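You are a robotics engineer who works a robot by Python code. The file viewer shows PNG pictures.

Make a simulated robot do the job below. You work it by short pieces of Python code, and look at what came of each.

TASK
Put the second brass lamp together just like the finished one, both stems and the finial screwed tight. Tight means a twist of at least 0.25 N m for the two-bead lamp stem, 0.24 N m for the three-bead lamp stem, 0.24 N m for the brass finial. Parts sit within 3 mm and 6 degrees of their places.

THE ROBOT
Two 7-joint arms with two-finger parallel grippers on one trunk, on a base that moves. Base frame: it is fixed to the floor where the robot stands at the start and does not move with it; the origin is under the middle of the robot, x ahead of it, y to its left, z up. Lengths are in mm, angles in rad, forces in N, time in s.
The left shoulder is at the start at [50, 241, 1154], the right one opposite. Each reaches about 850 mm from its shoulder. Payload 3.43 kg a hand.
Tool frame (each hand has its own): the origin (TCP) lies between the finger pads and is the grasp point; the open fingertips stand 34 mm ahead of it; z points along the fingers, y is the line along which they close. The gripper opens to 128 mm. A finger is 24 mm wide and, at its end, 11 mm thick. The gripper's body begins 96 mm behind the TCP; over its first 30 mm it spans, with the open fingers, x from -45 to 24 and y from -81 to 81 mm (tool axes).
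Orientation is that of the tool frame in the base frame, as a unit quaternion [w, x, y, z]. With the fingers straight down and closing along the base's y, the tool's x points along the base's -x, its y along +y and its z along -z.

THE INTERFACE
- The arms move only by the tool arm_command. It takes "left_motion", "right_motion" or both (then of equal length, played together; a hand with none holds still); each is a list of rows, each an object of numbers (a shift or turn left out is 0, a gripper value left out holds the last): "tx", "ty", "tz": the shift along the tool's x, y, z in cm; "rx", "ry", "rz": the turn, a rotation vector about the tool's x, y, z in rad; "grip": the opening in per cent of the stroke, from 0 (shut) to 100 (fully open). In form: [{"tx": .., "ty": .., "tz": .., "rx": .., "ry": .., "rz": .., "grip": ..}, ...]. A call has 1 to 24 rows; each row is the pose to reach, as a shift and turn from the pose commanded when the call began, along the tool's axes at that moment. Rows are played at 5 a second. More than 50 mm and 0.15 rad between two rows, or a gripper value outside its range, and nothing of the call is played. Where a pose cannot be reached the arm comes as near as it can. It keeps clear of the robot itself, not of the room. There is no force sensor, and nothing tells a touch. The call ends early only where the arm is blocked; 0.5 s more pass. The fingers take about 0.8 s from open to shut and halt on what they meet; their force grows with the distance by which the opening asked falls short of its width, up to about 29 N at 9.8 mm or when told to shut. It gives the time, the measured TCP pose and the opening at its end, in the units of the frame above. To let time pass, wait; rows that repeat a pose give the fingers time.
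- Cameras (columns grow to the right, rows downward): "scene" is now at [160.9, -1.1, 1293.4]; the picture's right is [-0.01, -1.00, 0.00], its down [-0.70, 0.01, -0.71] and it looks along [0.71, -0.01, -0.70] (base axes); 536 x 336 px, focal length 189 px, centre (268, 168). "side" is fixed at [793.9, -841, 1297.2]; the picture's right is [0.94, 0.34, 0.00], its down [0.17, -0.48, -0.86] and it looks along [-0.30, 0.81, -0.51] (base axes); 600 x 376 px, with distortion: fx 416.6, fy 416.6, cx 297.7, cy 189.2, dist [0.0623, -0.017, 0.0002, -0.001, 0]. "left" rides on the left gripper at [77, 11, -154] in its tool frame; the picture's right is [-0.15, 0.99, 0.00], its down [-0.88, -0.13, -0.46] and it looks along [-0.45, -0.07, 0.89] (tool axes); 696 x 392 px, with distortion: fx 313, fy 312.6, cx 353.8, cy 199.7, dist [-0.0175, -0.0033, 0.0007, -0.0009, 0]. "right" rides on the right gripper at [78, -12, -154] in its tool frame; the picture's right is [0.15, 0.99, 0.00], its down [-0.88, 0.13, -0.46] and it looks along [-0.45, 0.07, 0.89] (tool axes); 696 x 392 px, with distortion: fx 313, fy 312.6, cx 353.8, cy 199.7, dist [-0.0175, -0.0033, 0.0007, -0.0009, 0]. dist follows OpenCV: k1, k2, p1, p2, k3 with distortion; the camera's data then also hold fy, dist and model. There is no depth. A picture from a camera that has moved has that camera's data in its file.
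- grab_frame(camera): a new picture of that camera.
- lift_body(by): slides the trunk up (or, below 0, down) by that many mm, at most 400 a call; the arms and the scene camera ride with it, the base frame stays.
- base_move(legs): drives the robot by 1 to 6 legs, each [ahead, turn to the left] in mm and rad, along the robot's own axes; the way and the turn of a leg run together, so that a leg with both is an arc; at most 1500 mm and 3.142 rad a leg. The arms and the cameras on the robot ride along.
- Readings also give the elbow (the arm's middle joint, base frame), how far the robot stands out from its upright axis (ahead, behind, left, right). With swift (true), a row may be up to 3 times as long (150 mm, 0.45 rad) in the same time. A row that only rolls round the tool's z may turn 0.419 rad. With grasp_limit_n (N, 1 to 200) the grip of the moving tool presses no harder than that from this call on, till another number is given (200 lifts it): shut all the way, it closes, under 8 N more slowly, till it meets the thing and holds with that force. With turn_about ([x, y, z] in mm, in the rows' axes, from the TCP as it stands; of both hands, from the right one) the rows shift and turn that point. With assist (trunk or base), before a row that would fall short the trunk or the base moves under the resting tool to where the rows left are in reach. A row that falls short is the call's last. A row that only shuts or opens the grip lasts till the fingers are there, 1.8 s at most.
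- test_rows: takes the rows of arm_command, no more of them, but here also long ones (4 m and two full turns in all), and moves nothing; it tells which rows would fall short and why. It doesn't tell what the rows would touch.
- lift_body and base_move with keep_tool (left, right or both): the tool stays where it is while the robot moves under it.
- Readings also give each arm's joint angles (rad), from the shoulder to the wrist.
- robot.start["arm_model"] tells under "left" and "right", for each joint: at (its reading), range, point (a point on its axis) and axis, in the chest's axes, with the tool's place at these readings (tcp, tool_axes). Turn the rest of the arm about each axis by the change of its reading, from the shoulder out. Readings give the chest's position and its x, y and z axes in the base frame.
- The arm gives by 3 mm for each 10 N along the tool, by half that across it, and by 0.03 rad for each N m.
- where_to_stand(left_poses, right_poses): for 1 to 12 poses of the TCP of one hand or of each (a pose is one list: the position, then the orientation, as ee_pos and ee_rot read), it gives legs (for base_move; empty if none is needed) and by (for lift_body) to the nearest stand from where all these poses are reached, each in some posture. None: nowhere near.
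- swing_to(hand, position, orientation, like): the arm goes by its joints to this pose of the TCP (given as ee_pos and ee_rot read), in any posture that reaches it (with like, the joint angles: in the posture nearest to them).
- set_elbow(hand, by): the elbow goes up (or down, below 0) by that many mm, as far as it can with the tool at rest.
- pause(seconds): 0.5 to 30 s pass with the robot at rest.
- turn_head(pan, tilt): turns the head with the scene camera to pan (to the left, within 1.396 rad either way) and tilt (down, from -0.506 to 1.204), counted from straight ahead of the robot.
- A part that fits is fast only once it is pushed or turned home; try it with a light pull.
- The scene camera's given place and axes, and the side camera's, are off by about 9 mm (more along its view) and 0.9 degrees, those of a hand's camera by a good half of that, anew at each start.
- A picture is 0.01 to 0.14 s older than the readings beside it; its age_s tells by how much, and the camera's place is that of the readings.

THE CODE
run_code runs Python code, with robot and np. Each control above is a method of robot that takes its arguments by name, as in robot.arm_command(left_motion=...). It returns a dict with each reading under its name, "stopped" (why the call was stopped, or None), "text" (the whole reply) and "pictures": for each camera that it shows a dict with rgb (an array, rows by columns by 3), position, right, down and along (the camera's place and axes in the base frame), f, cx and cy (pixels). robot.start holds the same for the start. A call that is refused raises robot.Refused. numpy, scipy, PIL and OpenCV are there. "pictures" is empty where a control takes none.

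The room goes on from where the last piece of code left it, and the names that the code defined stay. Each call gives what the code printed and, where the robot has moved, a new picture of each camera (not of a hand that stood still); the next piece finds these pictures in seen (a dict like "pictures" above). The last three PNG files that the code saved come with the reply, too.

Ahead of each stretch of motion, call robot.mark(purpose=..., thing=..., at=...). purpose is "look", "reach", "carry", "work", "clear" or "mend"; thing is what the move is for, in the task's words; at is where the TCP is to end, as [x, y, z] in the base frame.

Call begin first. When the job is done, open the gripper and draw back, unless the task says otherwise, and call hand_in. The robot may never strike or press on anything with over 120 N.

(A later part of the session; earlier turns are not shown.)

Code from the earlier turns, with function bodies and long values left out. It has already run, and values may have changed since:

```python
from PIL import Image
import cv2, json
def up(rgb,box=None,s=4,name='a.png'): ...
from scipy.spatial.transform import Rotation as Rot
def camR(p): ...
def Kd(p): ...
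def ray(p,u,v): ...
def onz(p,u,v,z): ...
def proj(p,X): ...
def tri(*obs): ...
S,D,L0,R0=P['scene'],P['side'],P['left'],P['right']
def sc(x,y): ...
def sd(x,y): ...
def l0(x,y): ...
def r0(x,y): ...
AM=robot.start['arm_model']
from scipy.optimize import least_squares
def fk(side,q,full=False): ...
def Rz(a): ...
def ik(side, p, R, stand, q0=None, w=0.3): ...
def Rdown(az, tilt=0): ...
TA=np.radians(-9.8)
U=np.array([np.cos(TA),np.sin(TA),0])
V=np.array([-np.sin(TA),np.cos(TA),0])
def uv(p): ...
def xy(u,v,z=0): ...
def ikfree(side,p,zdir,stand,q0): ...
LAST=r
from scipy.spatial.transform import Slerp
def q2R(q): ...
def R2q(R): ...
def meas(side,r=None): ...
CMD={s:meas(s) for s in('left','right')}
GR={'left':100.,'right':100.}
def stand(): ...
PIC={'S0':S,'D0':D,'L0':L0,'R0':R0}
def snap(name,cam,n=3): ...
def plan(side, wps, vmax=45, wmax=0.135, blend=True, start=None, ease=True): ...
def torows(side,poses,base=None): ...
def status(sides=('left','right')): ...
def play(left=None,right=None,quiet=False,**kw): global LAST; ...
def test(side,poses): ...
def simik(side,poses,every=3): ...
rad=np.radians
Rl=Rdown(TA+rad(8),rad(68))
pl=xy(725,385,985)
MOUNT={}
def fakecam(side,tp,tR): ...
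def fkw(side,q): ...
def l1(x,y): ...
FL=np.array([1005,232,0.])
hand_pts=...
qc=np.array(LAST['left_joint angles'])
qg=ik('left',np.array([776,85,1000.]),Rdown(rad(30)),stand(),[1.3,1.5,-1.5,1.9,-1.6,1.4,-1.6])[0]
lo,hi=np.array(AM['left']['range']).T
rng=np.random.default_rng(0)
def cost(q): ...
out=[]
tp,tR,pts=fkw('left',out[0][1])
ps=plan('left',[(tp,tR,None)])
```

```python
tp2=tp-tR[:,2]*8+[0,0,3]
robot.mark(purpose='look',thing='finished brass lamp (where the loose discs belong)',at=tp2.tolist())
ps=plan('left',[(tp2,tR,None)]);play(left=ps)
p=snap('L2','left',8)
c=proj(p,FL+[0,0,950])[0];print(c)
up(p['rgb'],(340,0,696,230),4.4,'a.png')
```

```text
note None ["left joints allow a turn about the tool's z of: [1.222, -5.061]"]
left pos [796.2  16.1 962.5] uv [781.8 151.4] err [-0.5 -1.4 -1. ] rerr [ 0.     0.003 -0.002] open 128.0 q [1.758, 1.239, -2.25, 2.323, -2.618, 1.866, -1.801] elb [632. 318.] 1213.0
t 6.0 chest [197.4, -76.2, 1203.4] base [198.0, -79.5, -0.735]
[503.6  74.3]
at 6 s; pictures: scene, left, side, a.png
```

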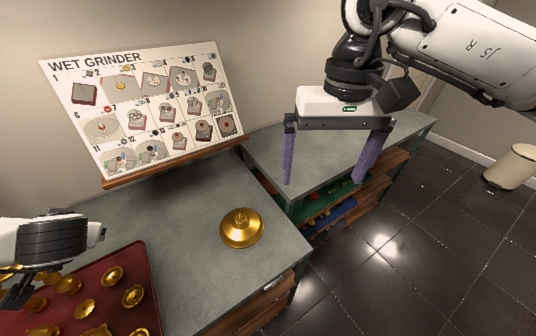

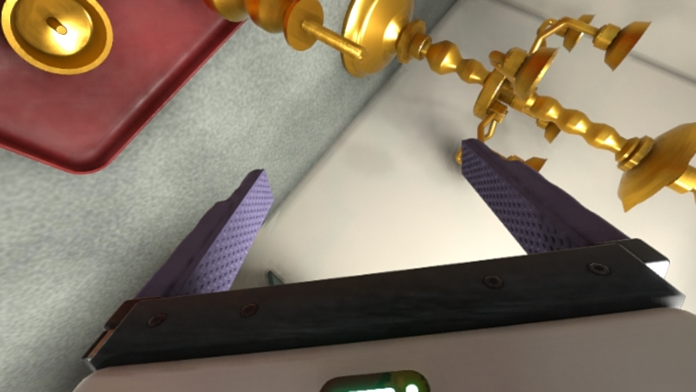

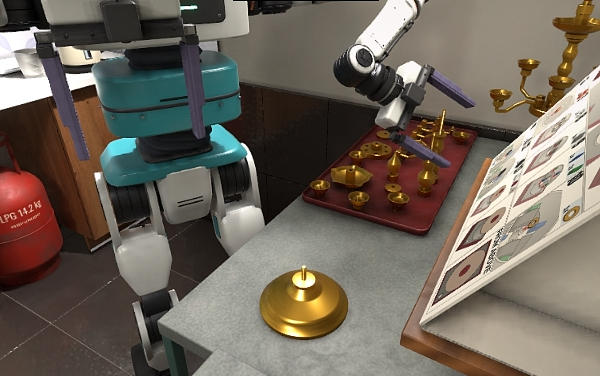

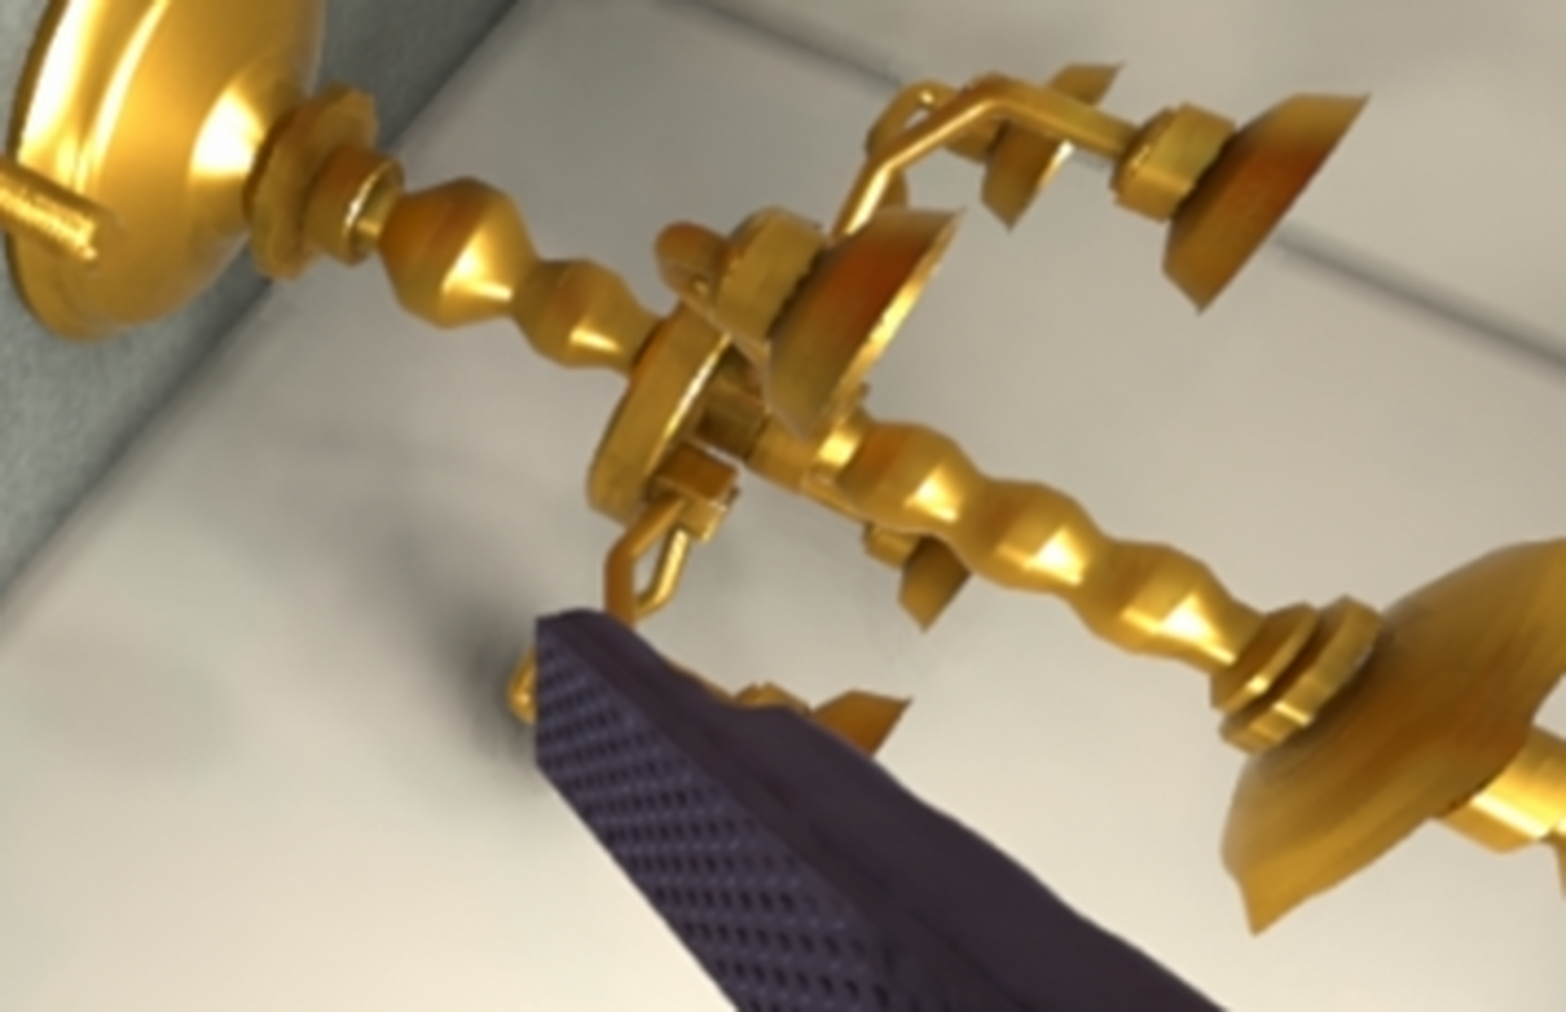

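```python
from PIL import ImageDraw
def rect_plane(p,O,ex,ey,xr,yr,s=3,name=None,grid=10,lab=None):
    xs=np.arange(xr[0],xr[1],1/s);ys=np.arange(yr[1],yr[0],-1/s)
    X=np.array(O,float)+xs[None,:,None]*np.array(ex,float)+ys[:,None,None]*np.array(ey,float)
    c=(X.reshape(-1,3)-p['position'])@camR(p);K,d=Kd(p)
    x=c[:,0]/c[:,2];y=c[:,1]/c[:,2];r2=x*x+y*y;k=1+d[0]*r2+d[1]*r2*r2
    u_=K[0,0]*(x*k+2*d[2]*x*y+d[3]*(r2+2*x*x))+K[0,2];v_=K[1,1]*(y*k+d[2]*(r2+2*y*y)+2*d[3]*x*y)+K[1,2]
    u_[(c[:,2]<=0)|(r2>3)]=-9
    im=cv2.remap(p['rgb'],u_.reshape(X.shape[:2]).astype(np.float32),v_.reshape(X.shape[:2]).astype(np.float32),cv2.INTER_CUBIC)
    I=Image.fromarray(im);dr=ImageDraw.Draw(I)
    if grid:
        for gx in np.arange(np.ceil(xr[0]/grid)*grid,xr[1],grid):
            dr.text(((gx-xr[0])*s+2,2),'%d'%gx,fill=(0,255,255)) if (grid*s>28 or gx%(2*grid)==0) else None
            for gy in np.arange(np.ceil(yr[0]/grid)*grid,yr[1],grid):
                a,b=(gx-xr[0])*s,(yr[1]-gy)*s;dr.ellipse([a-1,b-1,a+1,b+1],fill=(0,255,255))
        for gy in np.arange(np.ceil(yr[0]/grid)*grid,yr[1],grid): dr.text((2,(yr[1]-gy)*s-5),'%d'%gy,fill=(0,255,255))
    if name: I.save(name)
    return I
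def rect_side(p,C,xr,zr,**k):
    d=np.array([C[0],C[1],0.])-p['position']*[1,1,0];d/=np.linalg.norm(d)
    return rect_plane(p,[C[0],C[1],0],[d[1],-d[0],0],[0,0,1],xr,zr,**k)
def rect_top(p,C,w,**k):
    return rect_plane(p,C,[0,-1,0],[1,0,0],(-w,w),(-w,w),**k)
p=PIC['L2']
def l2(x,y): return (PIC['L2'],340+x/4.4-.5,y/4.4-.5)
print(tri(l2(1300,675),sd(1480,182)))
FLc=tri(l2(1300,675),sd(1480,182))[0]
rect_side(p,FLc,(-170,170),(730,1220),s=3,name='a.png');
rect_side(p,FLc,(-60,60),(790,950),s=8,name='b.png');
rect_side(p,FLc,(-75,75),(1070,1200),s=8,name='c.png');
```

```text
(array([1019.1,  229.1, 1115.3]), [3.4, 3.4])
at 6 s; pictures: a.png, b.png, c.png
```

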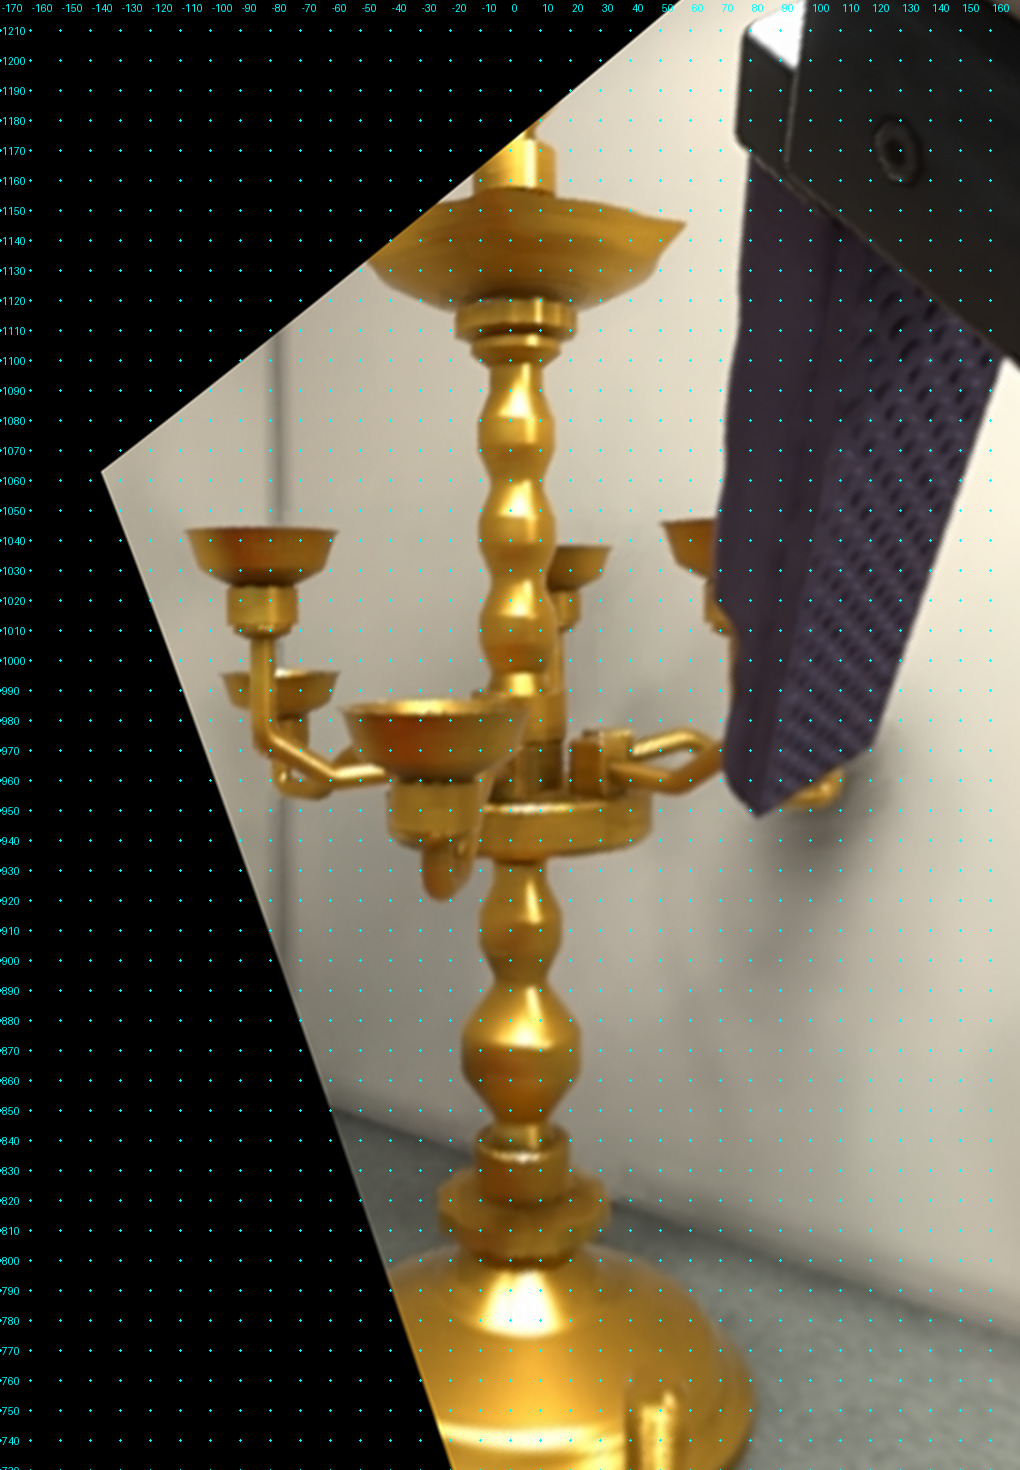

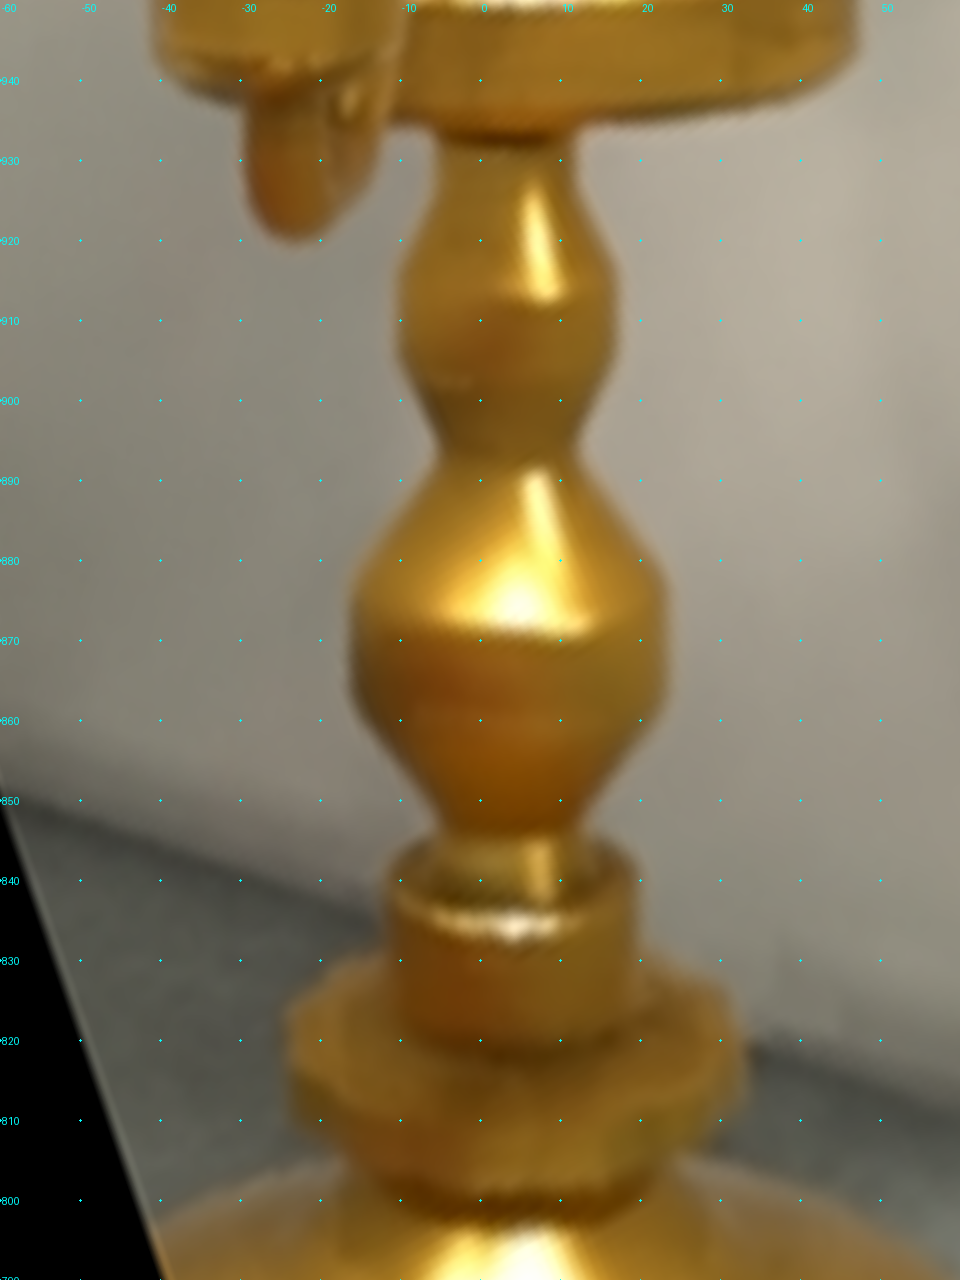

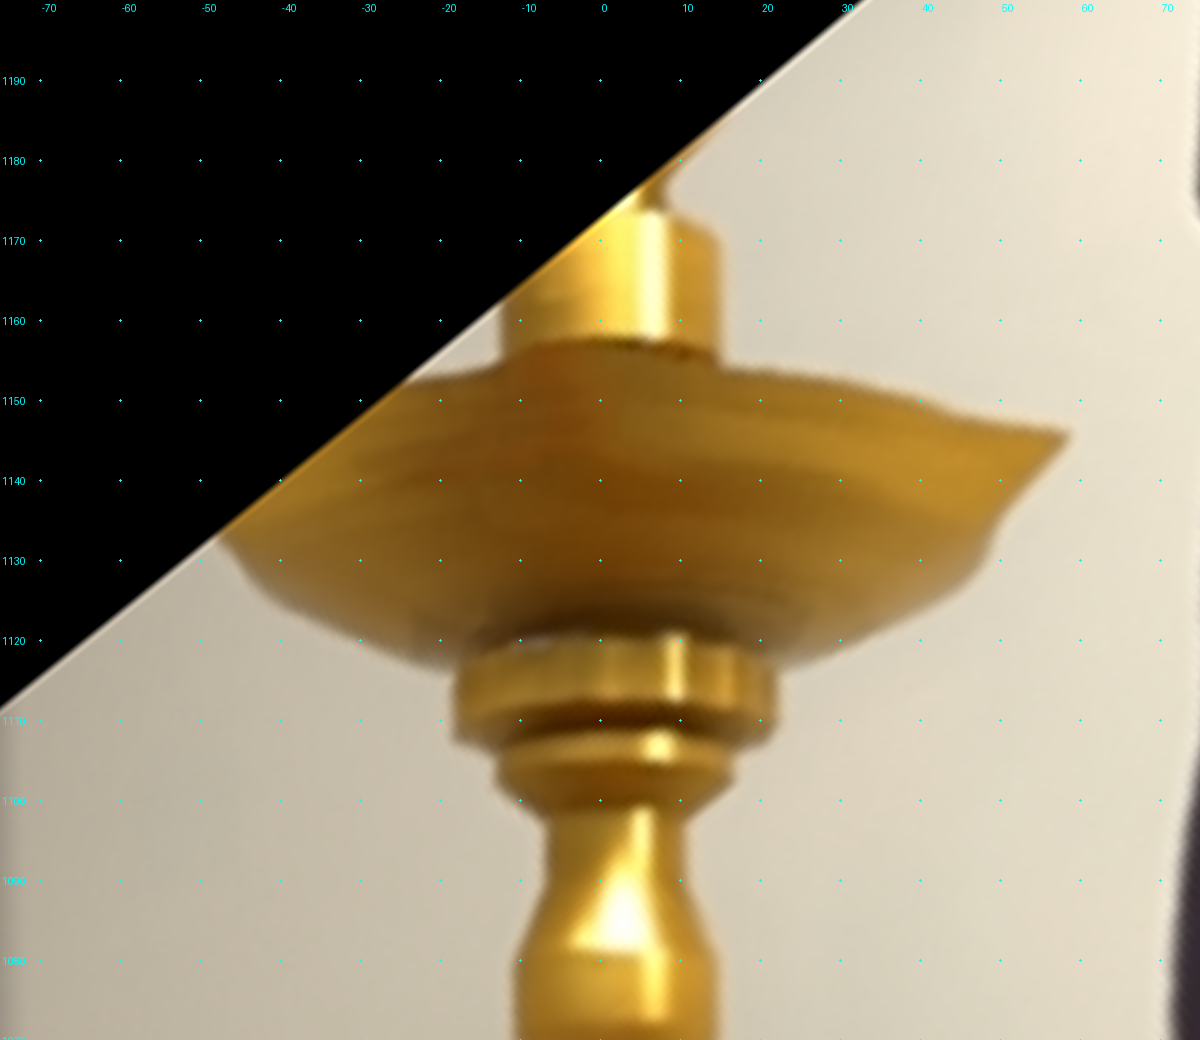

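```python
p0,Rn=CMD['left']
Rv=Rdown(TA+rad(25))
Rm=Slerp([0,1],Rot.from_matrix([Rn,Rv]))(.45).as_matrix()
ps=plan('left',[(xy(735,185,1035),Rm,None),(xy(625,345,1040),Rv,None)])
simik('left',ps,2);test('left',ps)
for pp,RR,g in ps:
    H=hand_pts@RR.T+pp;print([(uv(h).astype(int).tolist(),int(h[2])) for h in H[[0,2,4,6]]],int(H[:,2].min()))
```

```text
0 [776 156] 971 0.0 [ 1.8   1.29 -2.21  2.35 -2.55  1.87 -1.82] [622 328] 1214
2 [754 171] 1005 0.0 [ 1.94  1.44 -2.06  2.38 -2.24  1.89 -1.86] [589 363] 1215
4 [730 191] 1035 0.0 [ 2.07  1.59 -1.93  2.36 -1.96  1.94 -1.9 ] [556 390] 1202
6 [688 253] 1037 0.0 [ 2.02  1.91 -1.69  2.34 -1.79  1.98 -2.04] [475 428] 1165
8 [646 314] 1039 0.0 [ 1.91  2.16 -1.48  2.22 -1.61  1.98 -2.19] [398 441] 1153
10 [625 345] 1040 0.0 [ 1.85  2.25 -1.42  2.13 -1.53  1.98 -2.27] [366 442] 1156
11 rows; every row is in reach
[([803, 110], 908), ([812, 222], 1007), ([786, 122], 896), ([794, 234], 996)] 896
[([793, 114], 927), ([797, 235], 1016), ([773, 123], 916), ([778, 244], 1004)] 916
[([782, 119], 947), ([782, 247], 1024), ([762, 125], 936), ([761, 254], 1013)] 936
[([772, 123], 967), ([765, 258], 1032), ([751, 127], 957), ([744, 262], 1022)] 957
[([760, 134], 983), ([746, 273], 1037), ([738, 135], 974), ([724, 274], 1028)] 974
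[([741, 162], 988), ([718, 304], 1029), ([718, 161], 980), ([695, 303], 1022)] 980
[([722, 191], 992), ([690, 335], 1022), ([699, 187], 986), ([667, 331], 1017)] 986
[([703, 221], 997), ([661, 363], 1016), ([681, 215], 993), ([639, 357], 1012)] 993
[([685, 251], 1001), ([633, 391], 1010), ([663, 243], 999), ([610, 383], 1008)] 999
[([672, 272], 1004), ([612, 410], 1007), ([650, 263], 1004), ([590, 400], 1006)] 1004
[([667, 282], 1006), ([604, 418], 1006), ([645, 271], 1006), ([582, 407], 1006)] 1006
at 6 s; pictures: scene, side
```

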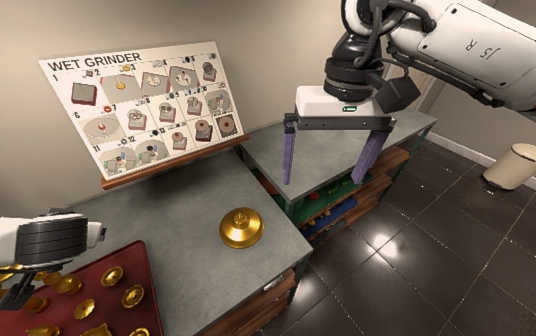

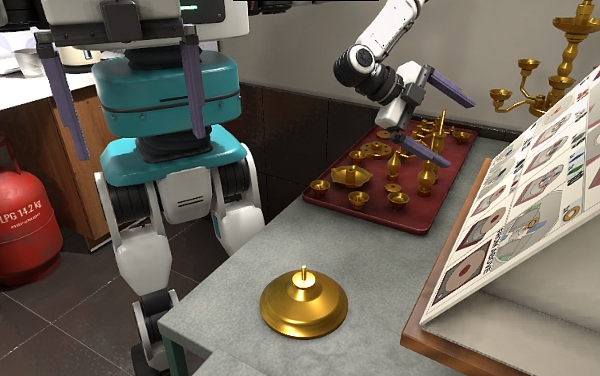

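```python
robot.mark(purpose='reach',thing='scalloped brass disc',at=[622,390,795])
play(left=ps)
p=snap('L3','left',6)
rect_plane(p,xy(0,0,775),-V,U,(-660,-20),(470,830),s=2.4,name='a.png',grid=20);
up(p['rgb'],None,2.2,'b.png')
```

```text
note None ["left joints allow a turn about the tool's z of: [0.698, -5.236]"]
left pos [ 676.9  232.3 1037.8] uv [627.5 344.1] err [ 2.3 -1.3 -2.2] rerr [-0.002 -0.002 -0.   ] open 128.0 q [1.728, 2.267, -1.388, 2.128, -1.496, 1.881, -2.278] elb [359. 443.] 1181.1
t 8.6 chest [197.4, -76.2, 1206.3] base [197.9, -79.5, -0.735]
at 9 s; pictures: scene, left, side, a.png, b.png
```

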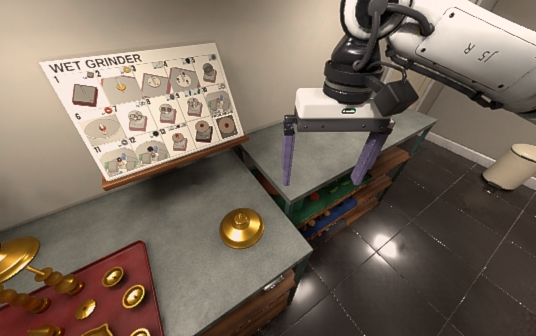

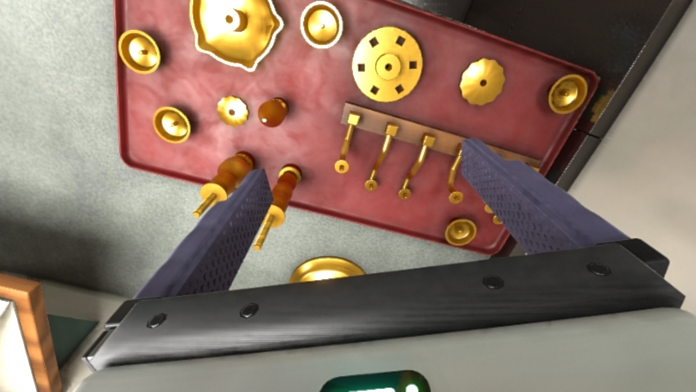

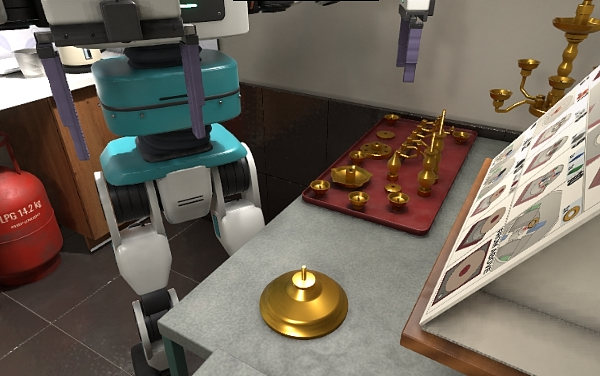

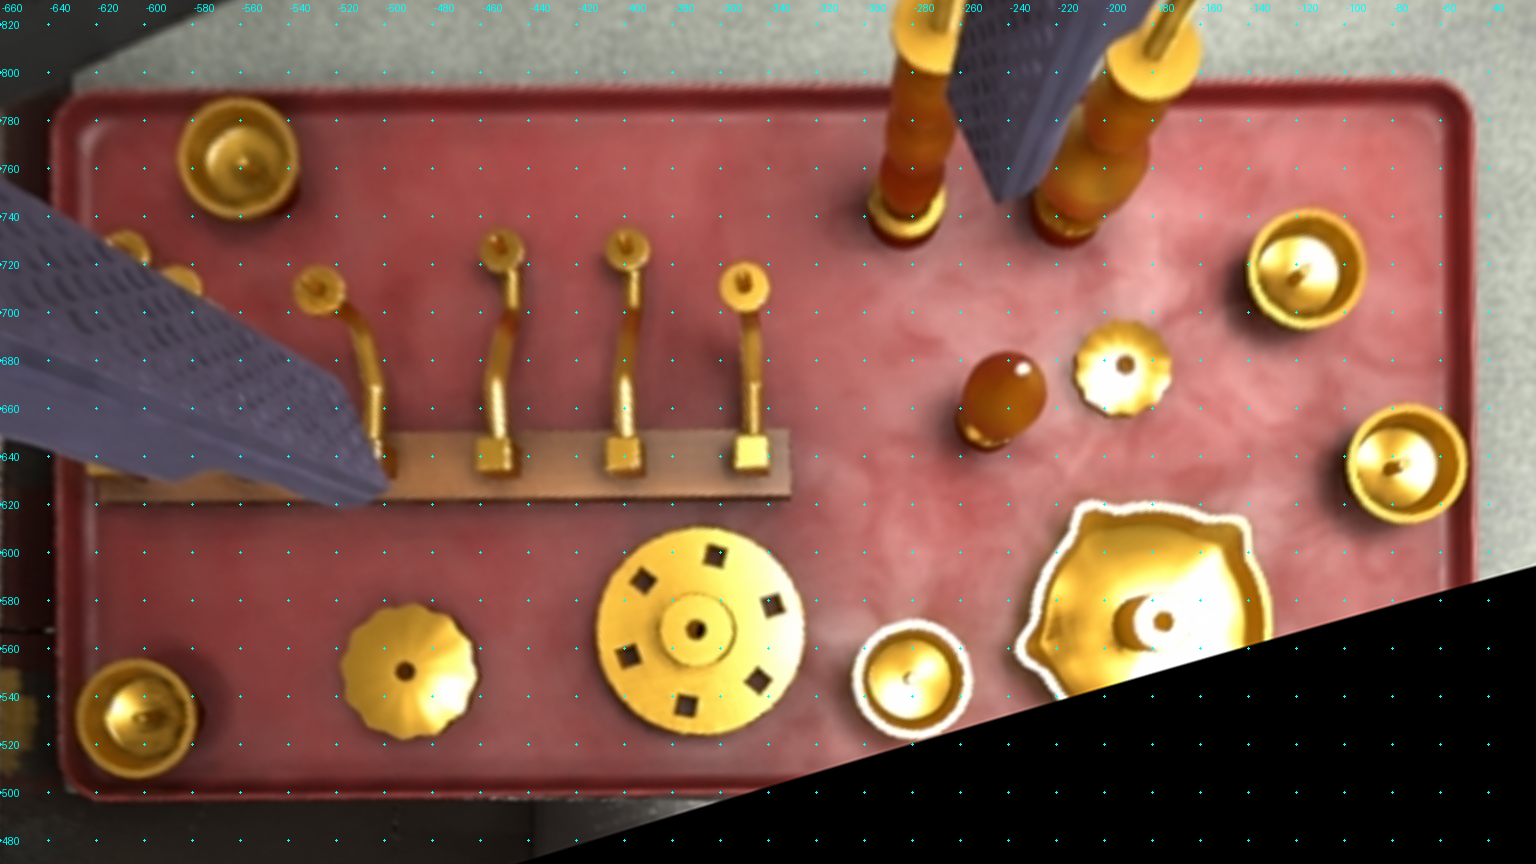

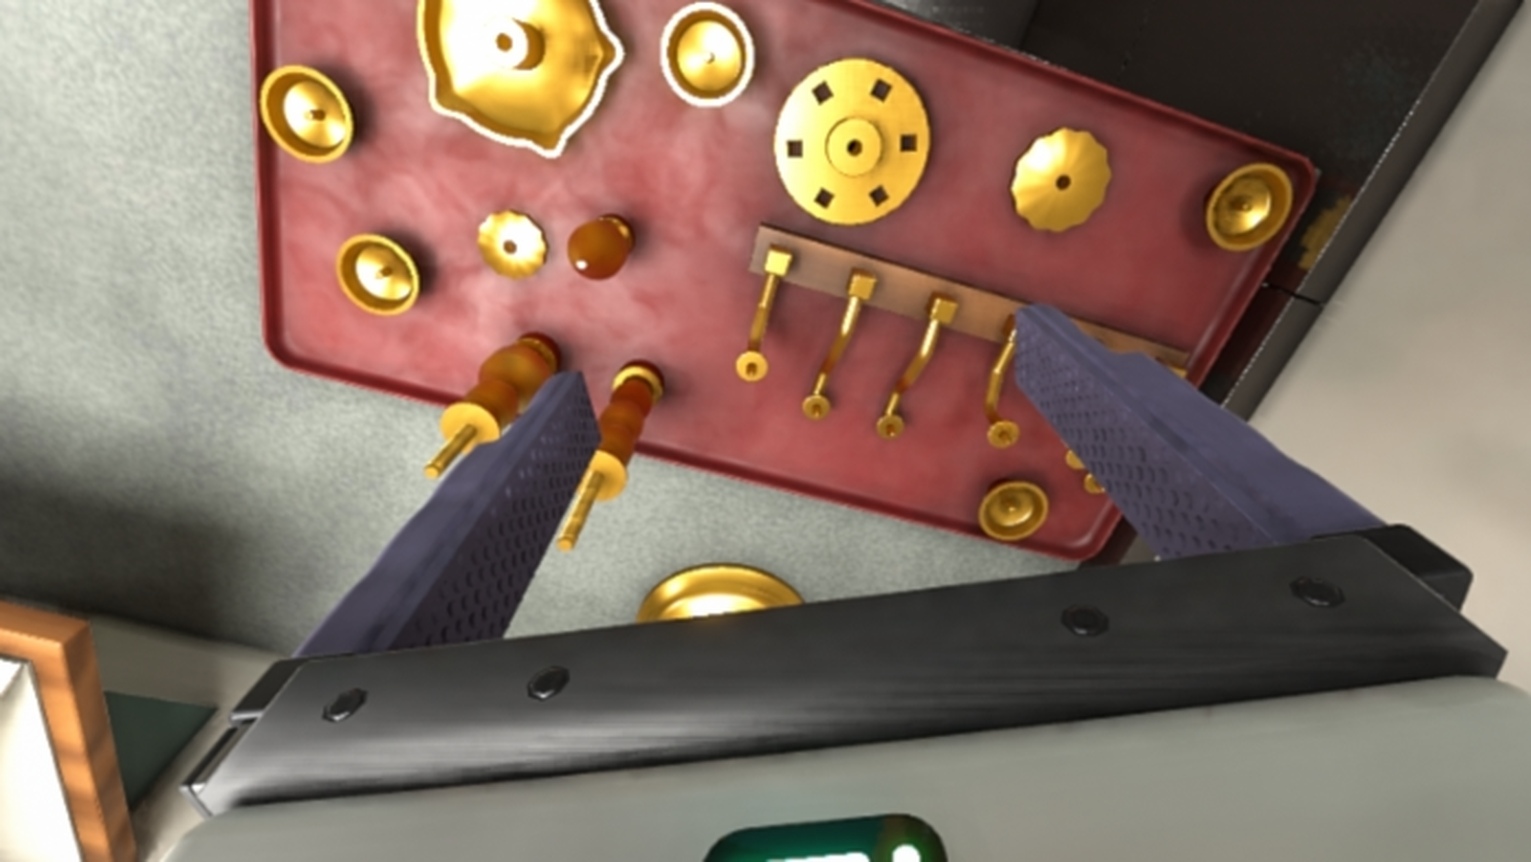

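```python
from scipy.ndimage import map_coordinates, gaussian_filter1d
def chan(p,mode):
    a=p['rgb'].astype(np.float32)
    if mode=='G': return a[...,1]
    if mode=='Y': return (a[...,0]+a[...,1])/2-a[...,2]
    if mode=='R': return a[...,0]
    if mode=='L': return a.mean(2)
    if mode=='GR': return 255*a[...,1]/(a[...,0]+15)
    if mode=='S': return 255*(a[...,0]-a[...,2])/(a[...,0]+a[...,2]+30)
def samp(p,img,X):
    sh=X.shape[:-1];q=proj(p,X.reshape(-1,3))
    v=map_coordinates(img,[q[:,1],q[:,0]],order=3,mode='nearest',prefilter=True)
    ok=(q[:,0]>1)&(q[:,0]<img.shape[1]-2)&(q[:,1]>1)&(q[:,1]<img.shape[0]-2)
    return v.reshape(sh),ok.reshape(sh)
def fit_circle(p,C,r,mode='G',sign=-1,win=4,arc=None,fixr=False,n=72,R=np.eye(3),its=3,minfrac=.25):
    # circle in plane through C with axes R[:,0],R[:,1]; sign -1: value falls outward; 0: any colour edge
    C=np.array(C,float).copy()
    imgs=[chan(p,mode)] if mode!='C' else [p['rgb'][...,k].astype(np.float32) for k in range(3)]
    th=np.linspace(0,2*np.pi,n,endpoint=False)
    if arc is not None: th=np.concatenate([np.radians(np.arange(a,b,360/n)) for a,b in arc])
    dirs=np.cos(th)[:,None]*R[:,0]+np.sin(th)[:,None]*R[:,1]
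    for it in range(its):
        w=win if it==0 else max(1.2,win/(1.6**it))
        d=np.linspace(-w,w,61);X=C+dirs[:,None,:]*(r+d)[None,:,None]
        gs=[]
        for img in imgs:
            v,ok=samp(p,img,X);gs.append(np.gradient(v,axis=1))
        g=np.sqrt(sum(x*x for x in gs)) if (mode=='C' or sign==0) else sign*gs[0]
        i=g.argmax(1);m=g.max(1);good=ok.all(1)&(i>1)&(i<59)&(m>minfrac*np.median(m))
        rr=r+d[i];pts=np.c_[np.cos(th),np.sin(th)]*rr[:,None];P_=pts[good]
        if good.sum()<6: return None
        s=least_squares(lambda x:np.hypot(P_[:,0]-x[0],P_[:,1]-x[1])-(r if fixr else x[2]),[0,0,r],loss='cauchy',f_scale=.3)
        Xe=C+P_[:,:1]*R[:,0]+P_[:,1:]*R[:,1]
        C=C+s.x[0]*R[:,0]+s.x[1]*R[:,1];r=r if fixr else s.x[2]
    res=np.abs(s.fun)
    return dict(C=C,r=r,med=float(np.median(res)),n=int((res<.6).sum()),tot=len(th),px=proj(p,C)[0],edge=proj(p,Xe[res<.6]) if (res<.6).any() else None,R=R)
def show_fits(items,name='a.png',sz=300,cols=5):
    rows=int(np.ceil(len(items)/cols));W=Image.new('RGB',(sz*min(cols,len(items)),sz*rows))
    for k,(p,f,lab) in enumerate(items):
        w=f['r']*1.35+2;s=sz/(2*w);R=f['R']
        I=rect_plane(p,f['C'],R[:,0],R[:,1],(-w,w),(-w,w),s=s,grid=0);dr=ImageDraw.Draw(I)
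        for t in np.linspace(0,2*np.pi,36,endpoint=False):
            a,b=sz/2+f['r']*s*np.cos(t),sz/2+f['r']*s*np.sin(t);dr.ellipse([a-1,b-1,a+1,b+1],fill=(0,255,255))
        dr.line([sz/2-5,sz/2,sz/2+5,sz/2],fill=(0,255,255));dr.line([sz/2,sz/2-5,sz/2,sz/2+5],fill=(0,255,255))
        dr.text((3,3),lab,fill=(0,255,0));W.paste(I,(sz*(k%cols),sz*(k//cols)))
    W.save(name)
# name: (z, r, mode), rough pixel per picture
OBJ=dict(cFR=(788,25,'G'),cR=(788,25,'G'),cBR=(788,25,'G'),cM=(788,25,'G'),cFL=(788,25,'G'),cBL=(788,25,'G'),hub=(772,43,'G'),disc=(764,28,'G'),wash=(765,20,'G'),base=(757,77,'S'))
rough={'L0':dict(cFR=(272.2,241.7),cM=(386.6,250),hub=(433.5,255),disc=(502.5,247)),
'R0':dict(cFR=(410.5,194.5),cR=(384.3,246.5),disc=(618.3,263),cFL=(679.5,276)),
'L1':dict(cR=(465,56),cBR=(516,82),wash=(541,30),base=(324,191)),
'R1':dict(base=(462,156),cR=(678,58)),
'L2':dict(cBR=(56,22)),
'L3':dict(cR=(139.5,51.5),cBR=(171.7,124.3),cM=(321.3,24.3),hub=(387.2,63.8),disc=(482,81),cFL=(567.5,93.7),cBL=(460.3,231.5),wash=(232.5,110.5)),
'D0':dict(base=(304,304.5),cFR=(319.7,184.8),cR=(358.3,196.8),cBR=(398.2,197))}
OBS={};items=[]
for k,d in rough.items():
    for o,(a,b) in d.items():
        z,r_,mode=OBJ[o];p=PIC[k]
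        f=fit_circle(p,onz(p,a,b,z),r_,mode,win=5)
        if f is None: print(k,o,'none');continue
        print(k,o,f['C'],round(f['r'],2),round(f['med'],2),f['n']);OBS[k,o]=f;items.append((p,f,k+' '+o))
show_fits(items,cols=6,sz=260)
```

```text
L0 cFR [540.9  -7.9 788. ] 24.35 0.14 72
L0 cM [586.4 183.4 788. ] 24.29 0.12 72
L0 hub [621.5 266.4 772. ] 43.37 0.23 43
L0 disc [629.2 393.4 764. ] 28.21 0.47 35
R0 cFR [538.2  -9.5 788. ] 24.52 0.12 71
R0 cR [636.6 -30.3 788. ] 24.51 0.13 72
R0 disc [628.5 400.3 764. ] 28.78 0.4 52
R0 cFL [624.2 500.6 788. ] 24.74 0.24 50
L1 cR [642.1 -33.2 788. ] 24.25 0.13 72
L1 cBR [726.4  -6.9 788. ] 24.06 0.12 72
L1 wash [706.1  67.6 765. ] 20.15 0.26 59
L1 base [ 623.8 -350.7  757. ] 74.79 0.39 49
R1 base [ 618.9 -350.6  757. ] 75.43 0.29 43
R1 cR [637.  -31.5 788. ] 24.16 0.11 55
L2 cBR [733.1  -4.  788. ] 24.54 0.01 42
L3 cR [639.  -27.7 788. ] 24.05 0.12 72
L3 cBR [723.4  -1.5 788. ] 23.99 0.13 72
L3 cM [587.1 183.9 788. ] 24.14 0.1 62
L3 hub [621.7 266.6 772. ] 43.3 0.13 72
L3 disc [626.5 393.4 764. ] 28.27 0.47 49
L3 cFL [625.  495.7 788. ] 23.99 0.08 72
L3 cBL [841.  416.4 788. ] 24.13 0.14 72
L3 wash [701.9  70.5 765. ] 19.74 0.46 33
D0 base [ 622.1 -343.3  757. ] 76.73 0.27 36
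D0 cFR [540.8   7.6 788. ] 25.01 0.32 49
D0 cR [641.7 -14.1 788. ] 24.89 0.35 49
D0 cBR [729.2  13.6 788. ] 24.83 0.28 52
at 9 s; pictures: a.png
```

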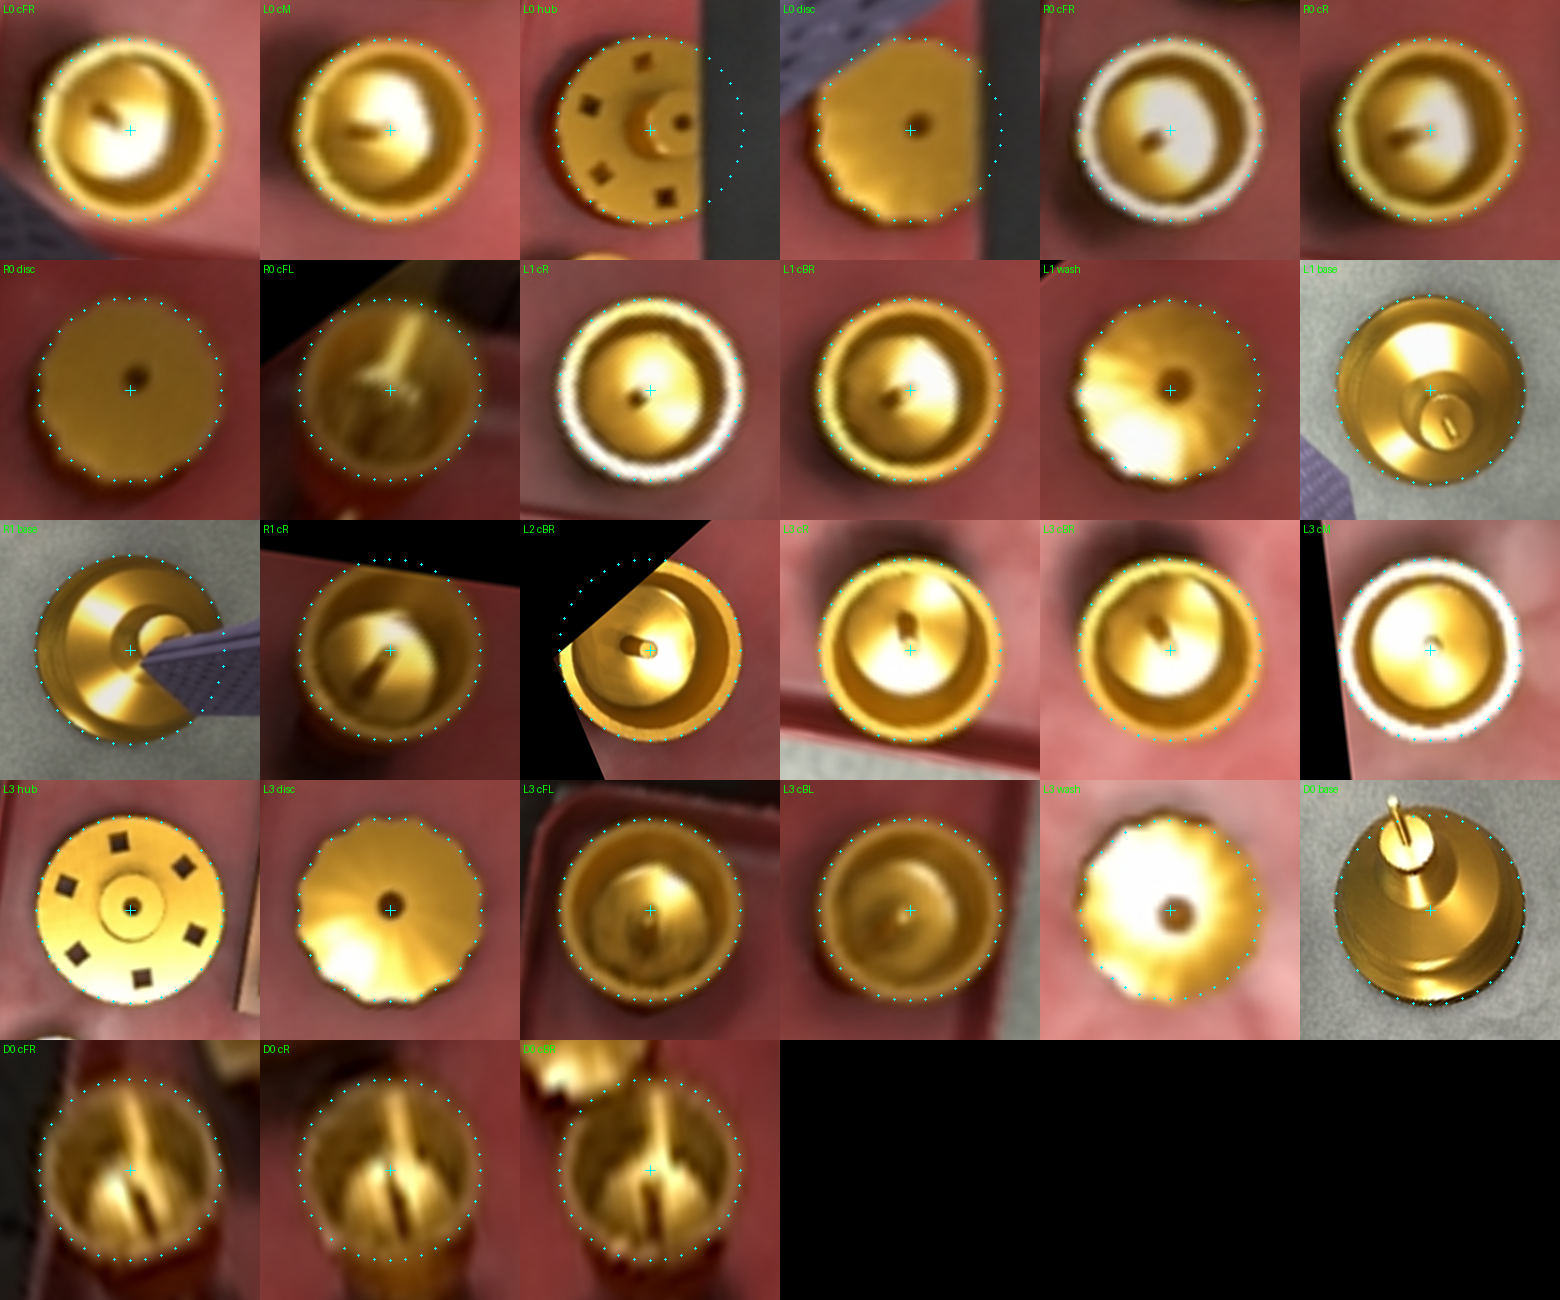

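```python
def zoom(p,c,w,s,marks=(),grid=5):
    x0,y0=int(c[0]-w),int(c[1]-w)
    I=Image.fromarray(p['rgb']).crop((x0,y0,x0+2*w,y0+2*w)).resize((2*w*s,2*w*s),Image.BICUBIC);dr=ImageDraw.Draw(I)
    if grid:
      for gx in range(x0-x0%grid+grid,x0+2*w,grid):
        dr.text(((gx-x0+.5)*s-8,1),str(gx),fill=(0,255,255))
        for gy in range(y0-y0%grid+grid,y0+2*w,grid):
            a,b=(gx-x0+.5)*s,(gy-y0+.5)*s;dr.ellipse([a-1,b-1,a+1,b+1],fill=(0,255,255))
      for gy in range(y0-y0%grid+grid,y0+2*w,grid): dr.text((1,(gy-y0+.5)*s-5),str(gy),fill=(0,255,255))
    for m in marks:
        a,b=(m[0]-x0+.5)*s,(m[1]-y0+.5)*s;dr.ellipse([a-3,b-3,a+3,b+3],outline=(0,255,0))
    return I
def hcat(ims,name=None,cols=None):
    cols=cols or len(ims);w=max(i.width for i in ims);h=max(i.height for i in ims)
    W=Image.new('RGB',(w*cols,h*int(np.ceil(len(ims)/cols))))
    for k,i in enumerate(ims): W.paste(i,(w*(k%cols),h*(k//cols)))
    if name: W.save(name)
    return W
def tool2w(p,X): return np.array(X,float)@p['tool'][1].T+p['tool'][0]
tips=[[x,y,34] for y in(-64,64) for x in(12,-12)]+[[12,-75,34],[12,75,34]]
ims=[]
for k,cs in(('L2',[(255,190),(475,160)]),('R0',[(245,160),(465,190)])):
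    p=PIC[k];m=proj(p,tool2w(p,tips));print(m)
    for c in cs: ims.append(zoom(p,c,32,11,m))
hcat(ims,'a.png',2);
```

```text
[[254.5 171.7]
 [264.6 204.2]
 [455.7 144. ]
 [455.6 179.3]
 [238.  174. ]
 [473.6 141.6]]
[[251.2 143.5]
 [251.2 178.8]
 [452.  171.7]
 [441.9 204.2]
 [233.2 141. ]
 [468.4 174.1]]
at 9 s; pictures: a.png
```

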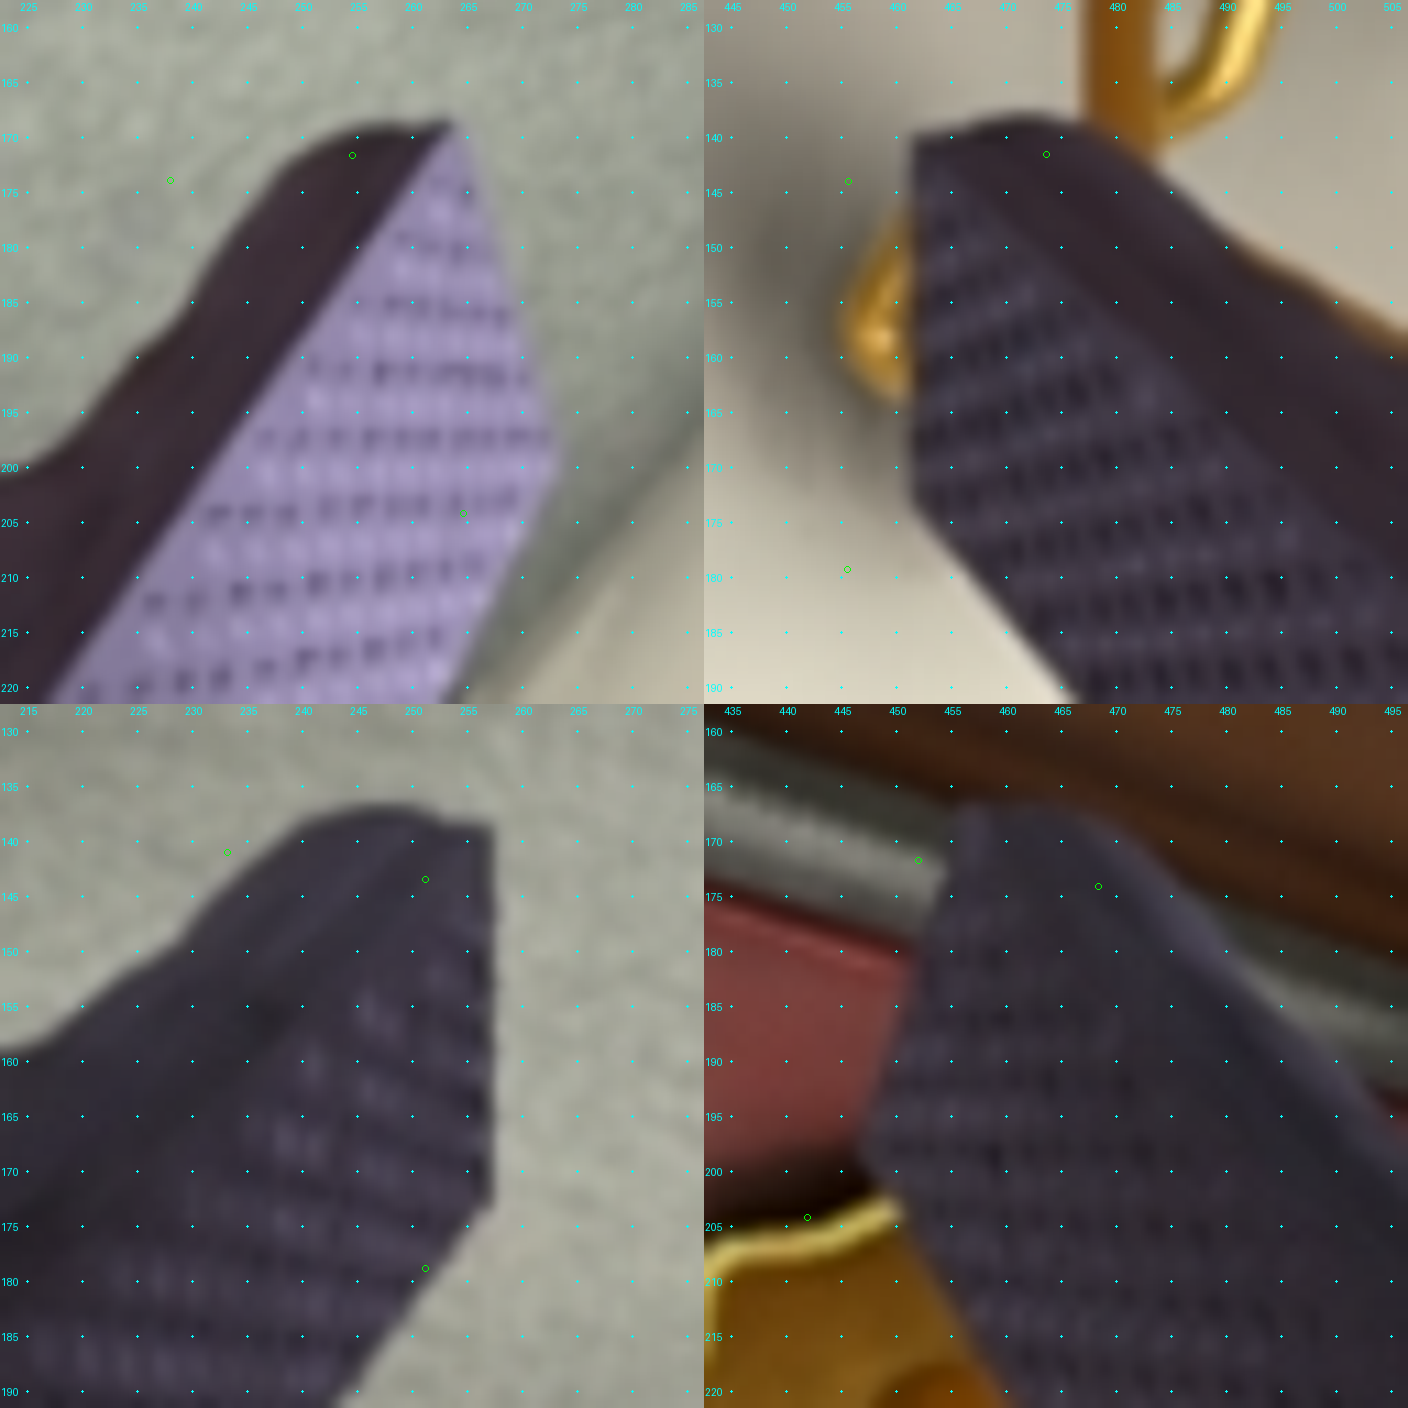

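```python
for k,p in PIC.items():
    if 'tool' in p:
        for src in('tool','cmd'):
            if src not in p: continue
            tp,tR=p[src]
            with np.printoptions(precision=4): print(k,src,(tR.T@(p['position']-tp)).round(2),Rot.from_matrix(tR.T@camR(p)).as_rotvec())
for i in range(3):
    r=robot.grab_frame(camera='left');print(r['pictures']['left']['position'],r['pictures']['left']['along'].tolist(),r.get('left_ee_pos'),list(r.keys()))
import os;print(os.listdir('.'))
for s in('left','right'):
    tp,tR,_=fkw(s,np.array(LAST[s+'_joint angles']));print(s,tp,meas(s)[0],CMD[s][0])
```

```text
L0 tool [  77.58   10.86 -153.7 ] [-0.3476 -0.4062  1.6819]
R0 tool [  77.5   -9.9 -153.4] [-0.3903 -0.3356  1.3952]
L1 tool [  77.67   11.1  -152.4 ] [-0.3508 -0.4067  1.6821]
L1 cmd [  77.67   11.1  -152.4 ] [-0.3508 -0.4067  1.6821]
R1 tool [  78.66  -10.17 -153.16] [-0.3882 -0.3377  1.3963]
R1 cmd [  78.66  -10.17 -153.16] [-0.3882 -0.3377  1.3963]
L2 tool [  77.96    9.83 -152.88] [-0.3529 -0.4061  1.679 ]
L2 cmd [  77.69    8.65 -153.27] [-0.3495 -0.4079  1.6807]
L3 tool [  78.2     9.85 -154.66] [-0.3527 -0.4011  1.6829]
L3 cmd [  76.58    8.39 -152.3 ] [-0.3524 -0.4044  1.6825]
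[ 598.5  221.6 1192.3] [0.4528, 0.056, -0.8899] None ['stopped', 'text', 'taken', 'pictures']
[ 598.5  221.6 1192.3] [0.4528, 0.056, -0.8899] None ['stopped', 'text', 'taken', 'pictures']
[ 598.5  221.6 1192.3] [0.4528, 0.056, -0.8899] None ['stopped', 'text', 'taken', 'pictures']
['now.json', '.link', '.new', 'a.png', '.mark', 'c.png', '.shown', 'printed.txt', 'pics', 'b.png']
left [ 676.3  233.  1038.3] [ 676.9  232.3 1037.8] [ 674.6  233.6 1040. ]
right [ 436.6 -445.8 1099.5] [ 435.9 -445.5 1100.1] [ 436.  -446.2 1100.6]
at 9 s; pictures: none, as the robot has not moved
```

```python
def g(mm): return mm/1.28
ps=plan('left',[([626,393,870],Rdown(rad(123)),g(74))])
simik('left',ps,3);test('left',ps)
play(left=ps)
p=snap('L4','left',5)
up(p['rgb'],None,2.2,'b.png')
```

```text
0 [622 350] 1034 0.0 [ 1.73  2.29 -1.4   2.13 -1.5   1.87 -2.24] [351 443] 1179
3 [606 380] 998 0.0 [ 1.74  2.4  -1.51  2.11 -1.59  1.79 -1.99] [318 438] 1171
6 [591 411] 963 0.0 [ 1.76  2.49 -1.61  2.06 -1.67  1.7  -1.73] [293 431] 1162
9 [575 442] 928 0.0 [ 1.63  2.54 -1.71  1.98 -1.66  1.5  -1.45] [276 428] 1188
12 [560 473] 893 0.0 [ 1.51  2.54 -1.82  1.88 -1.62  1.28 -1.17] [275 428] 1215
15 [549 493] 870 0.0 [ 1.53  2.54 -1.9   1.8  -1.62  1.22 -0.99] [275 428] 1208
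16 rows; every row is in reach
note None ["left joints allow a turn about the tool's z of: [1.92, -4.014]"]
left pos [626.  394.5 869.9] uv [549.7 495.3] err [ 0.   1.5 -0.1] rerr [-0.004  0.002  0.   ] open 74.7 q [1.524, 2.536, -1.88, 1.803, -1.609, 1.239, -0.991] elb [275. 429.] 1203.7
t 12.3 chest [197.3, -76.7, 1199.7] base [198.0, -79.5, -0.735]
at 12 s; pictures: scene, left, side, b.png
```

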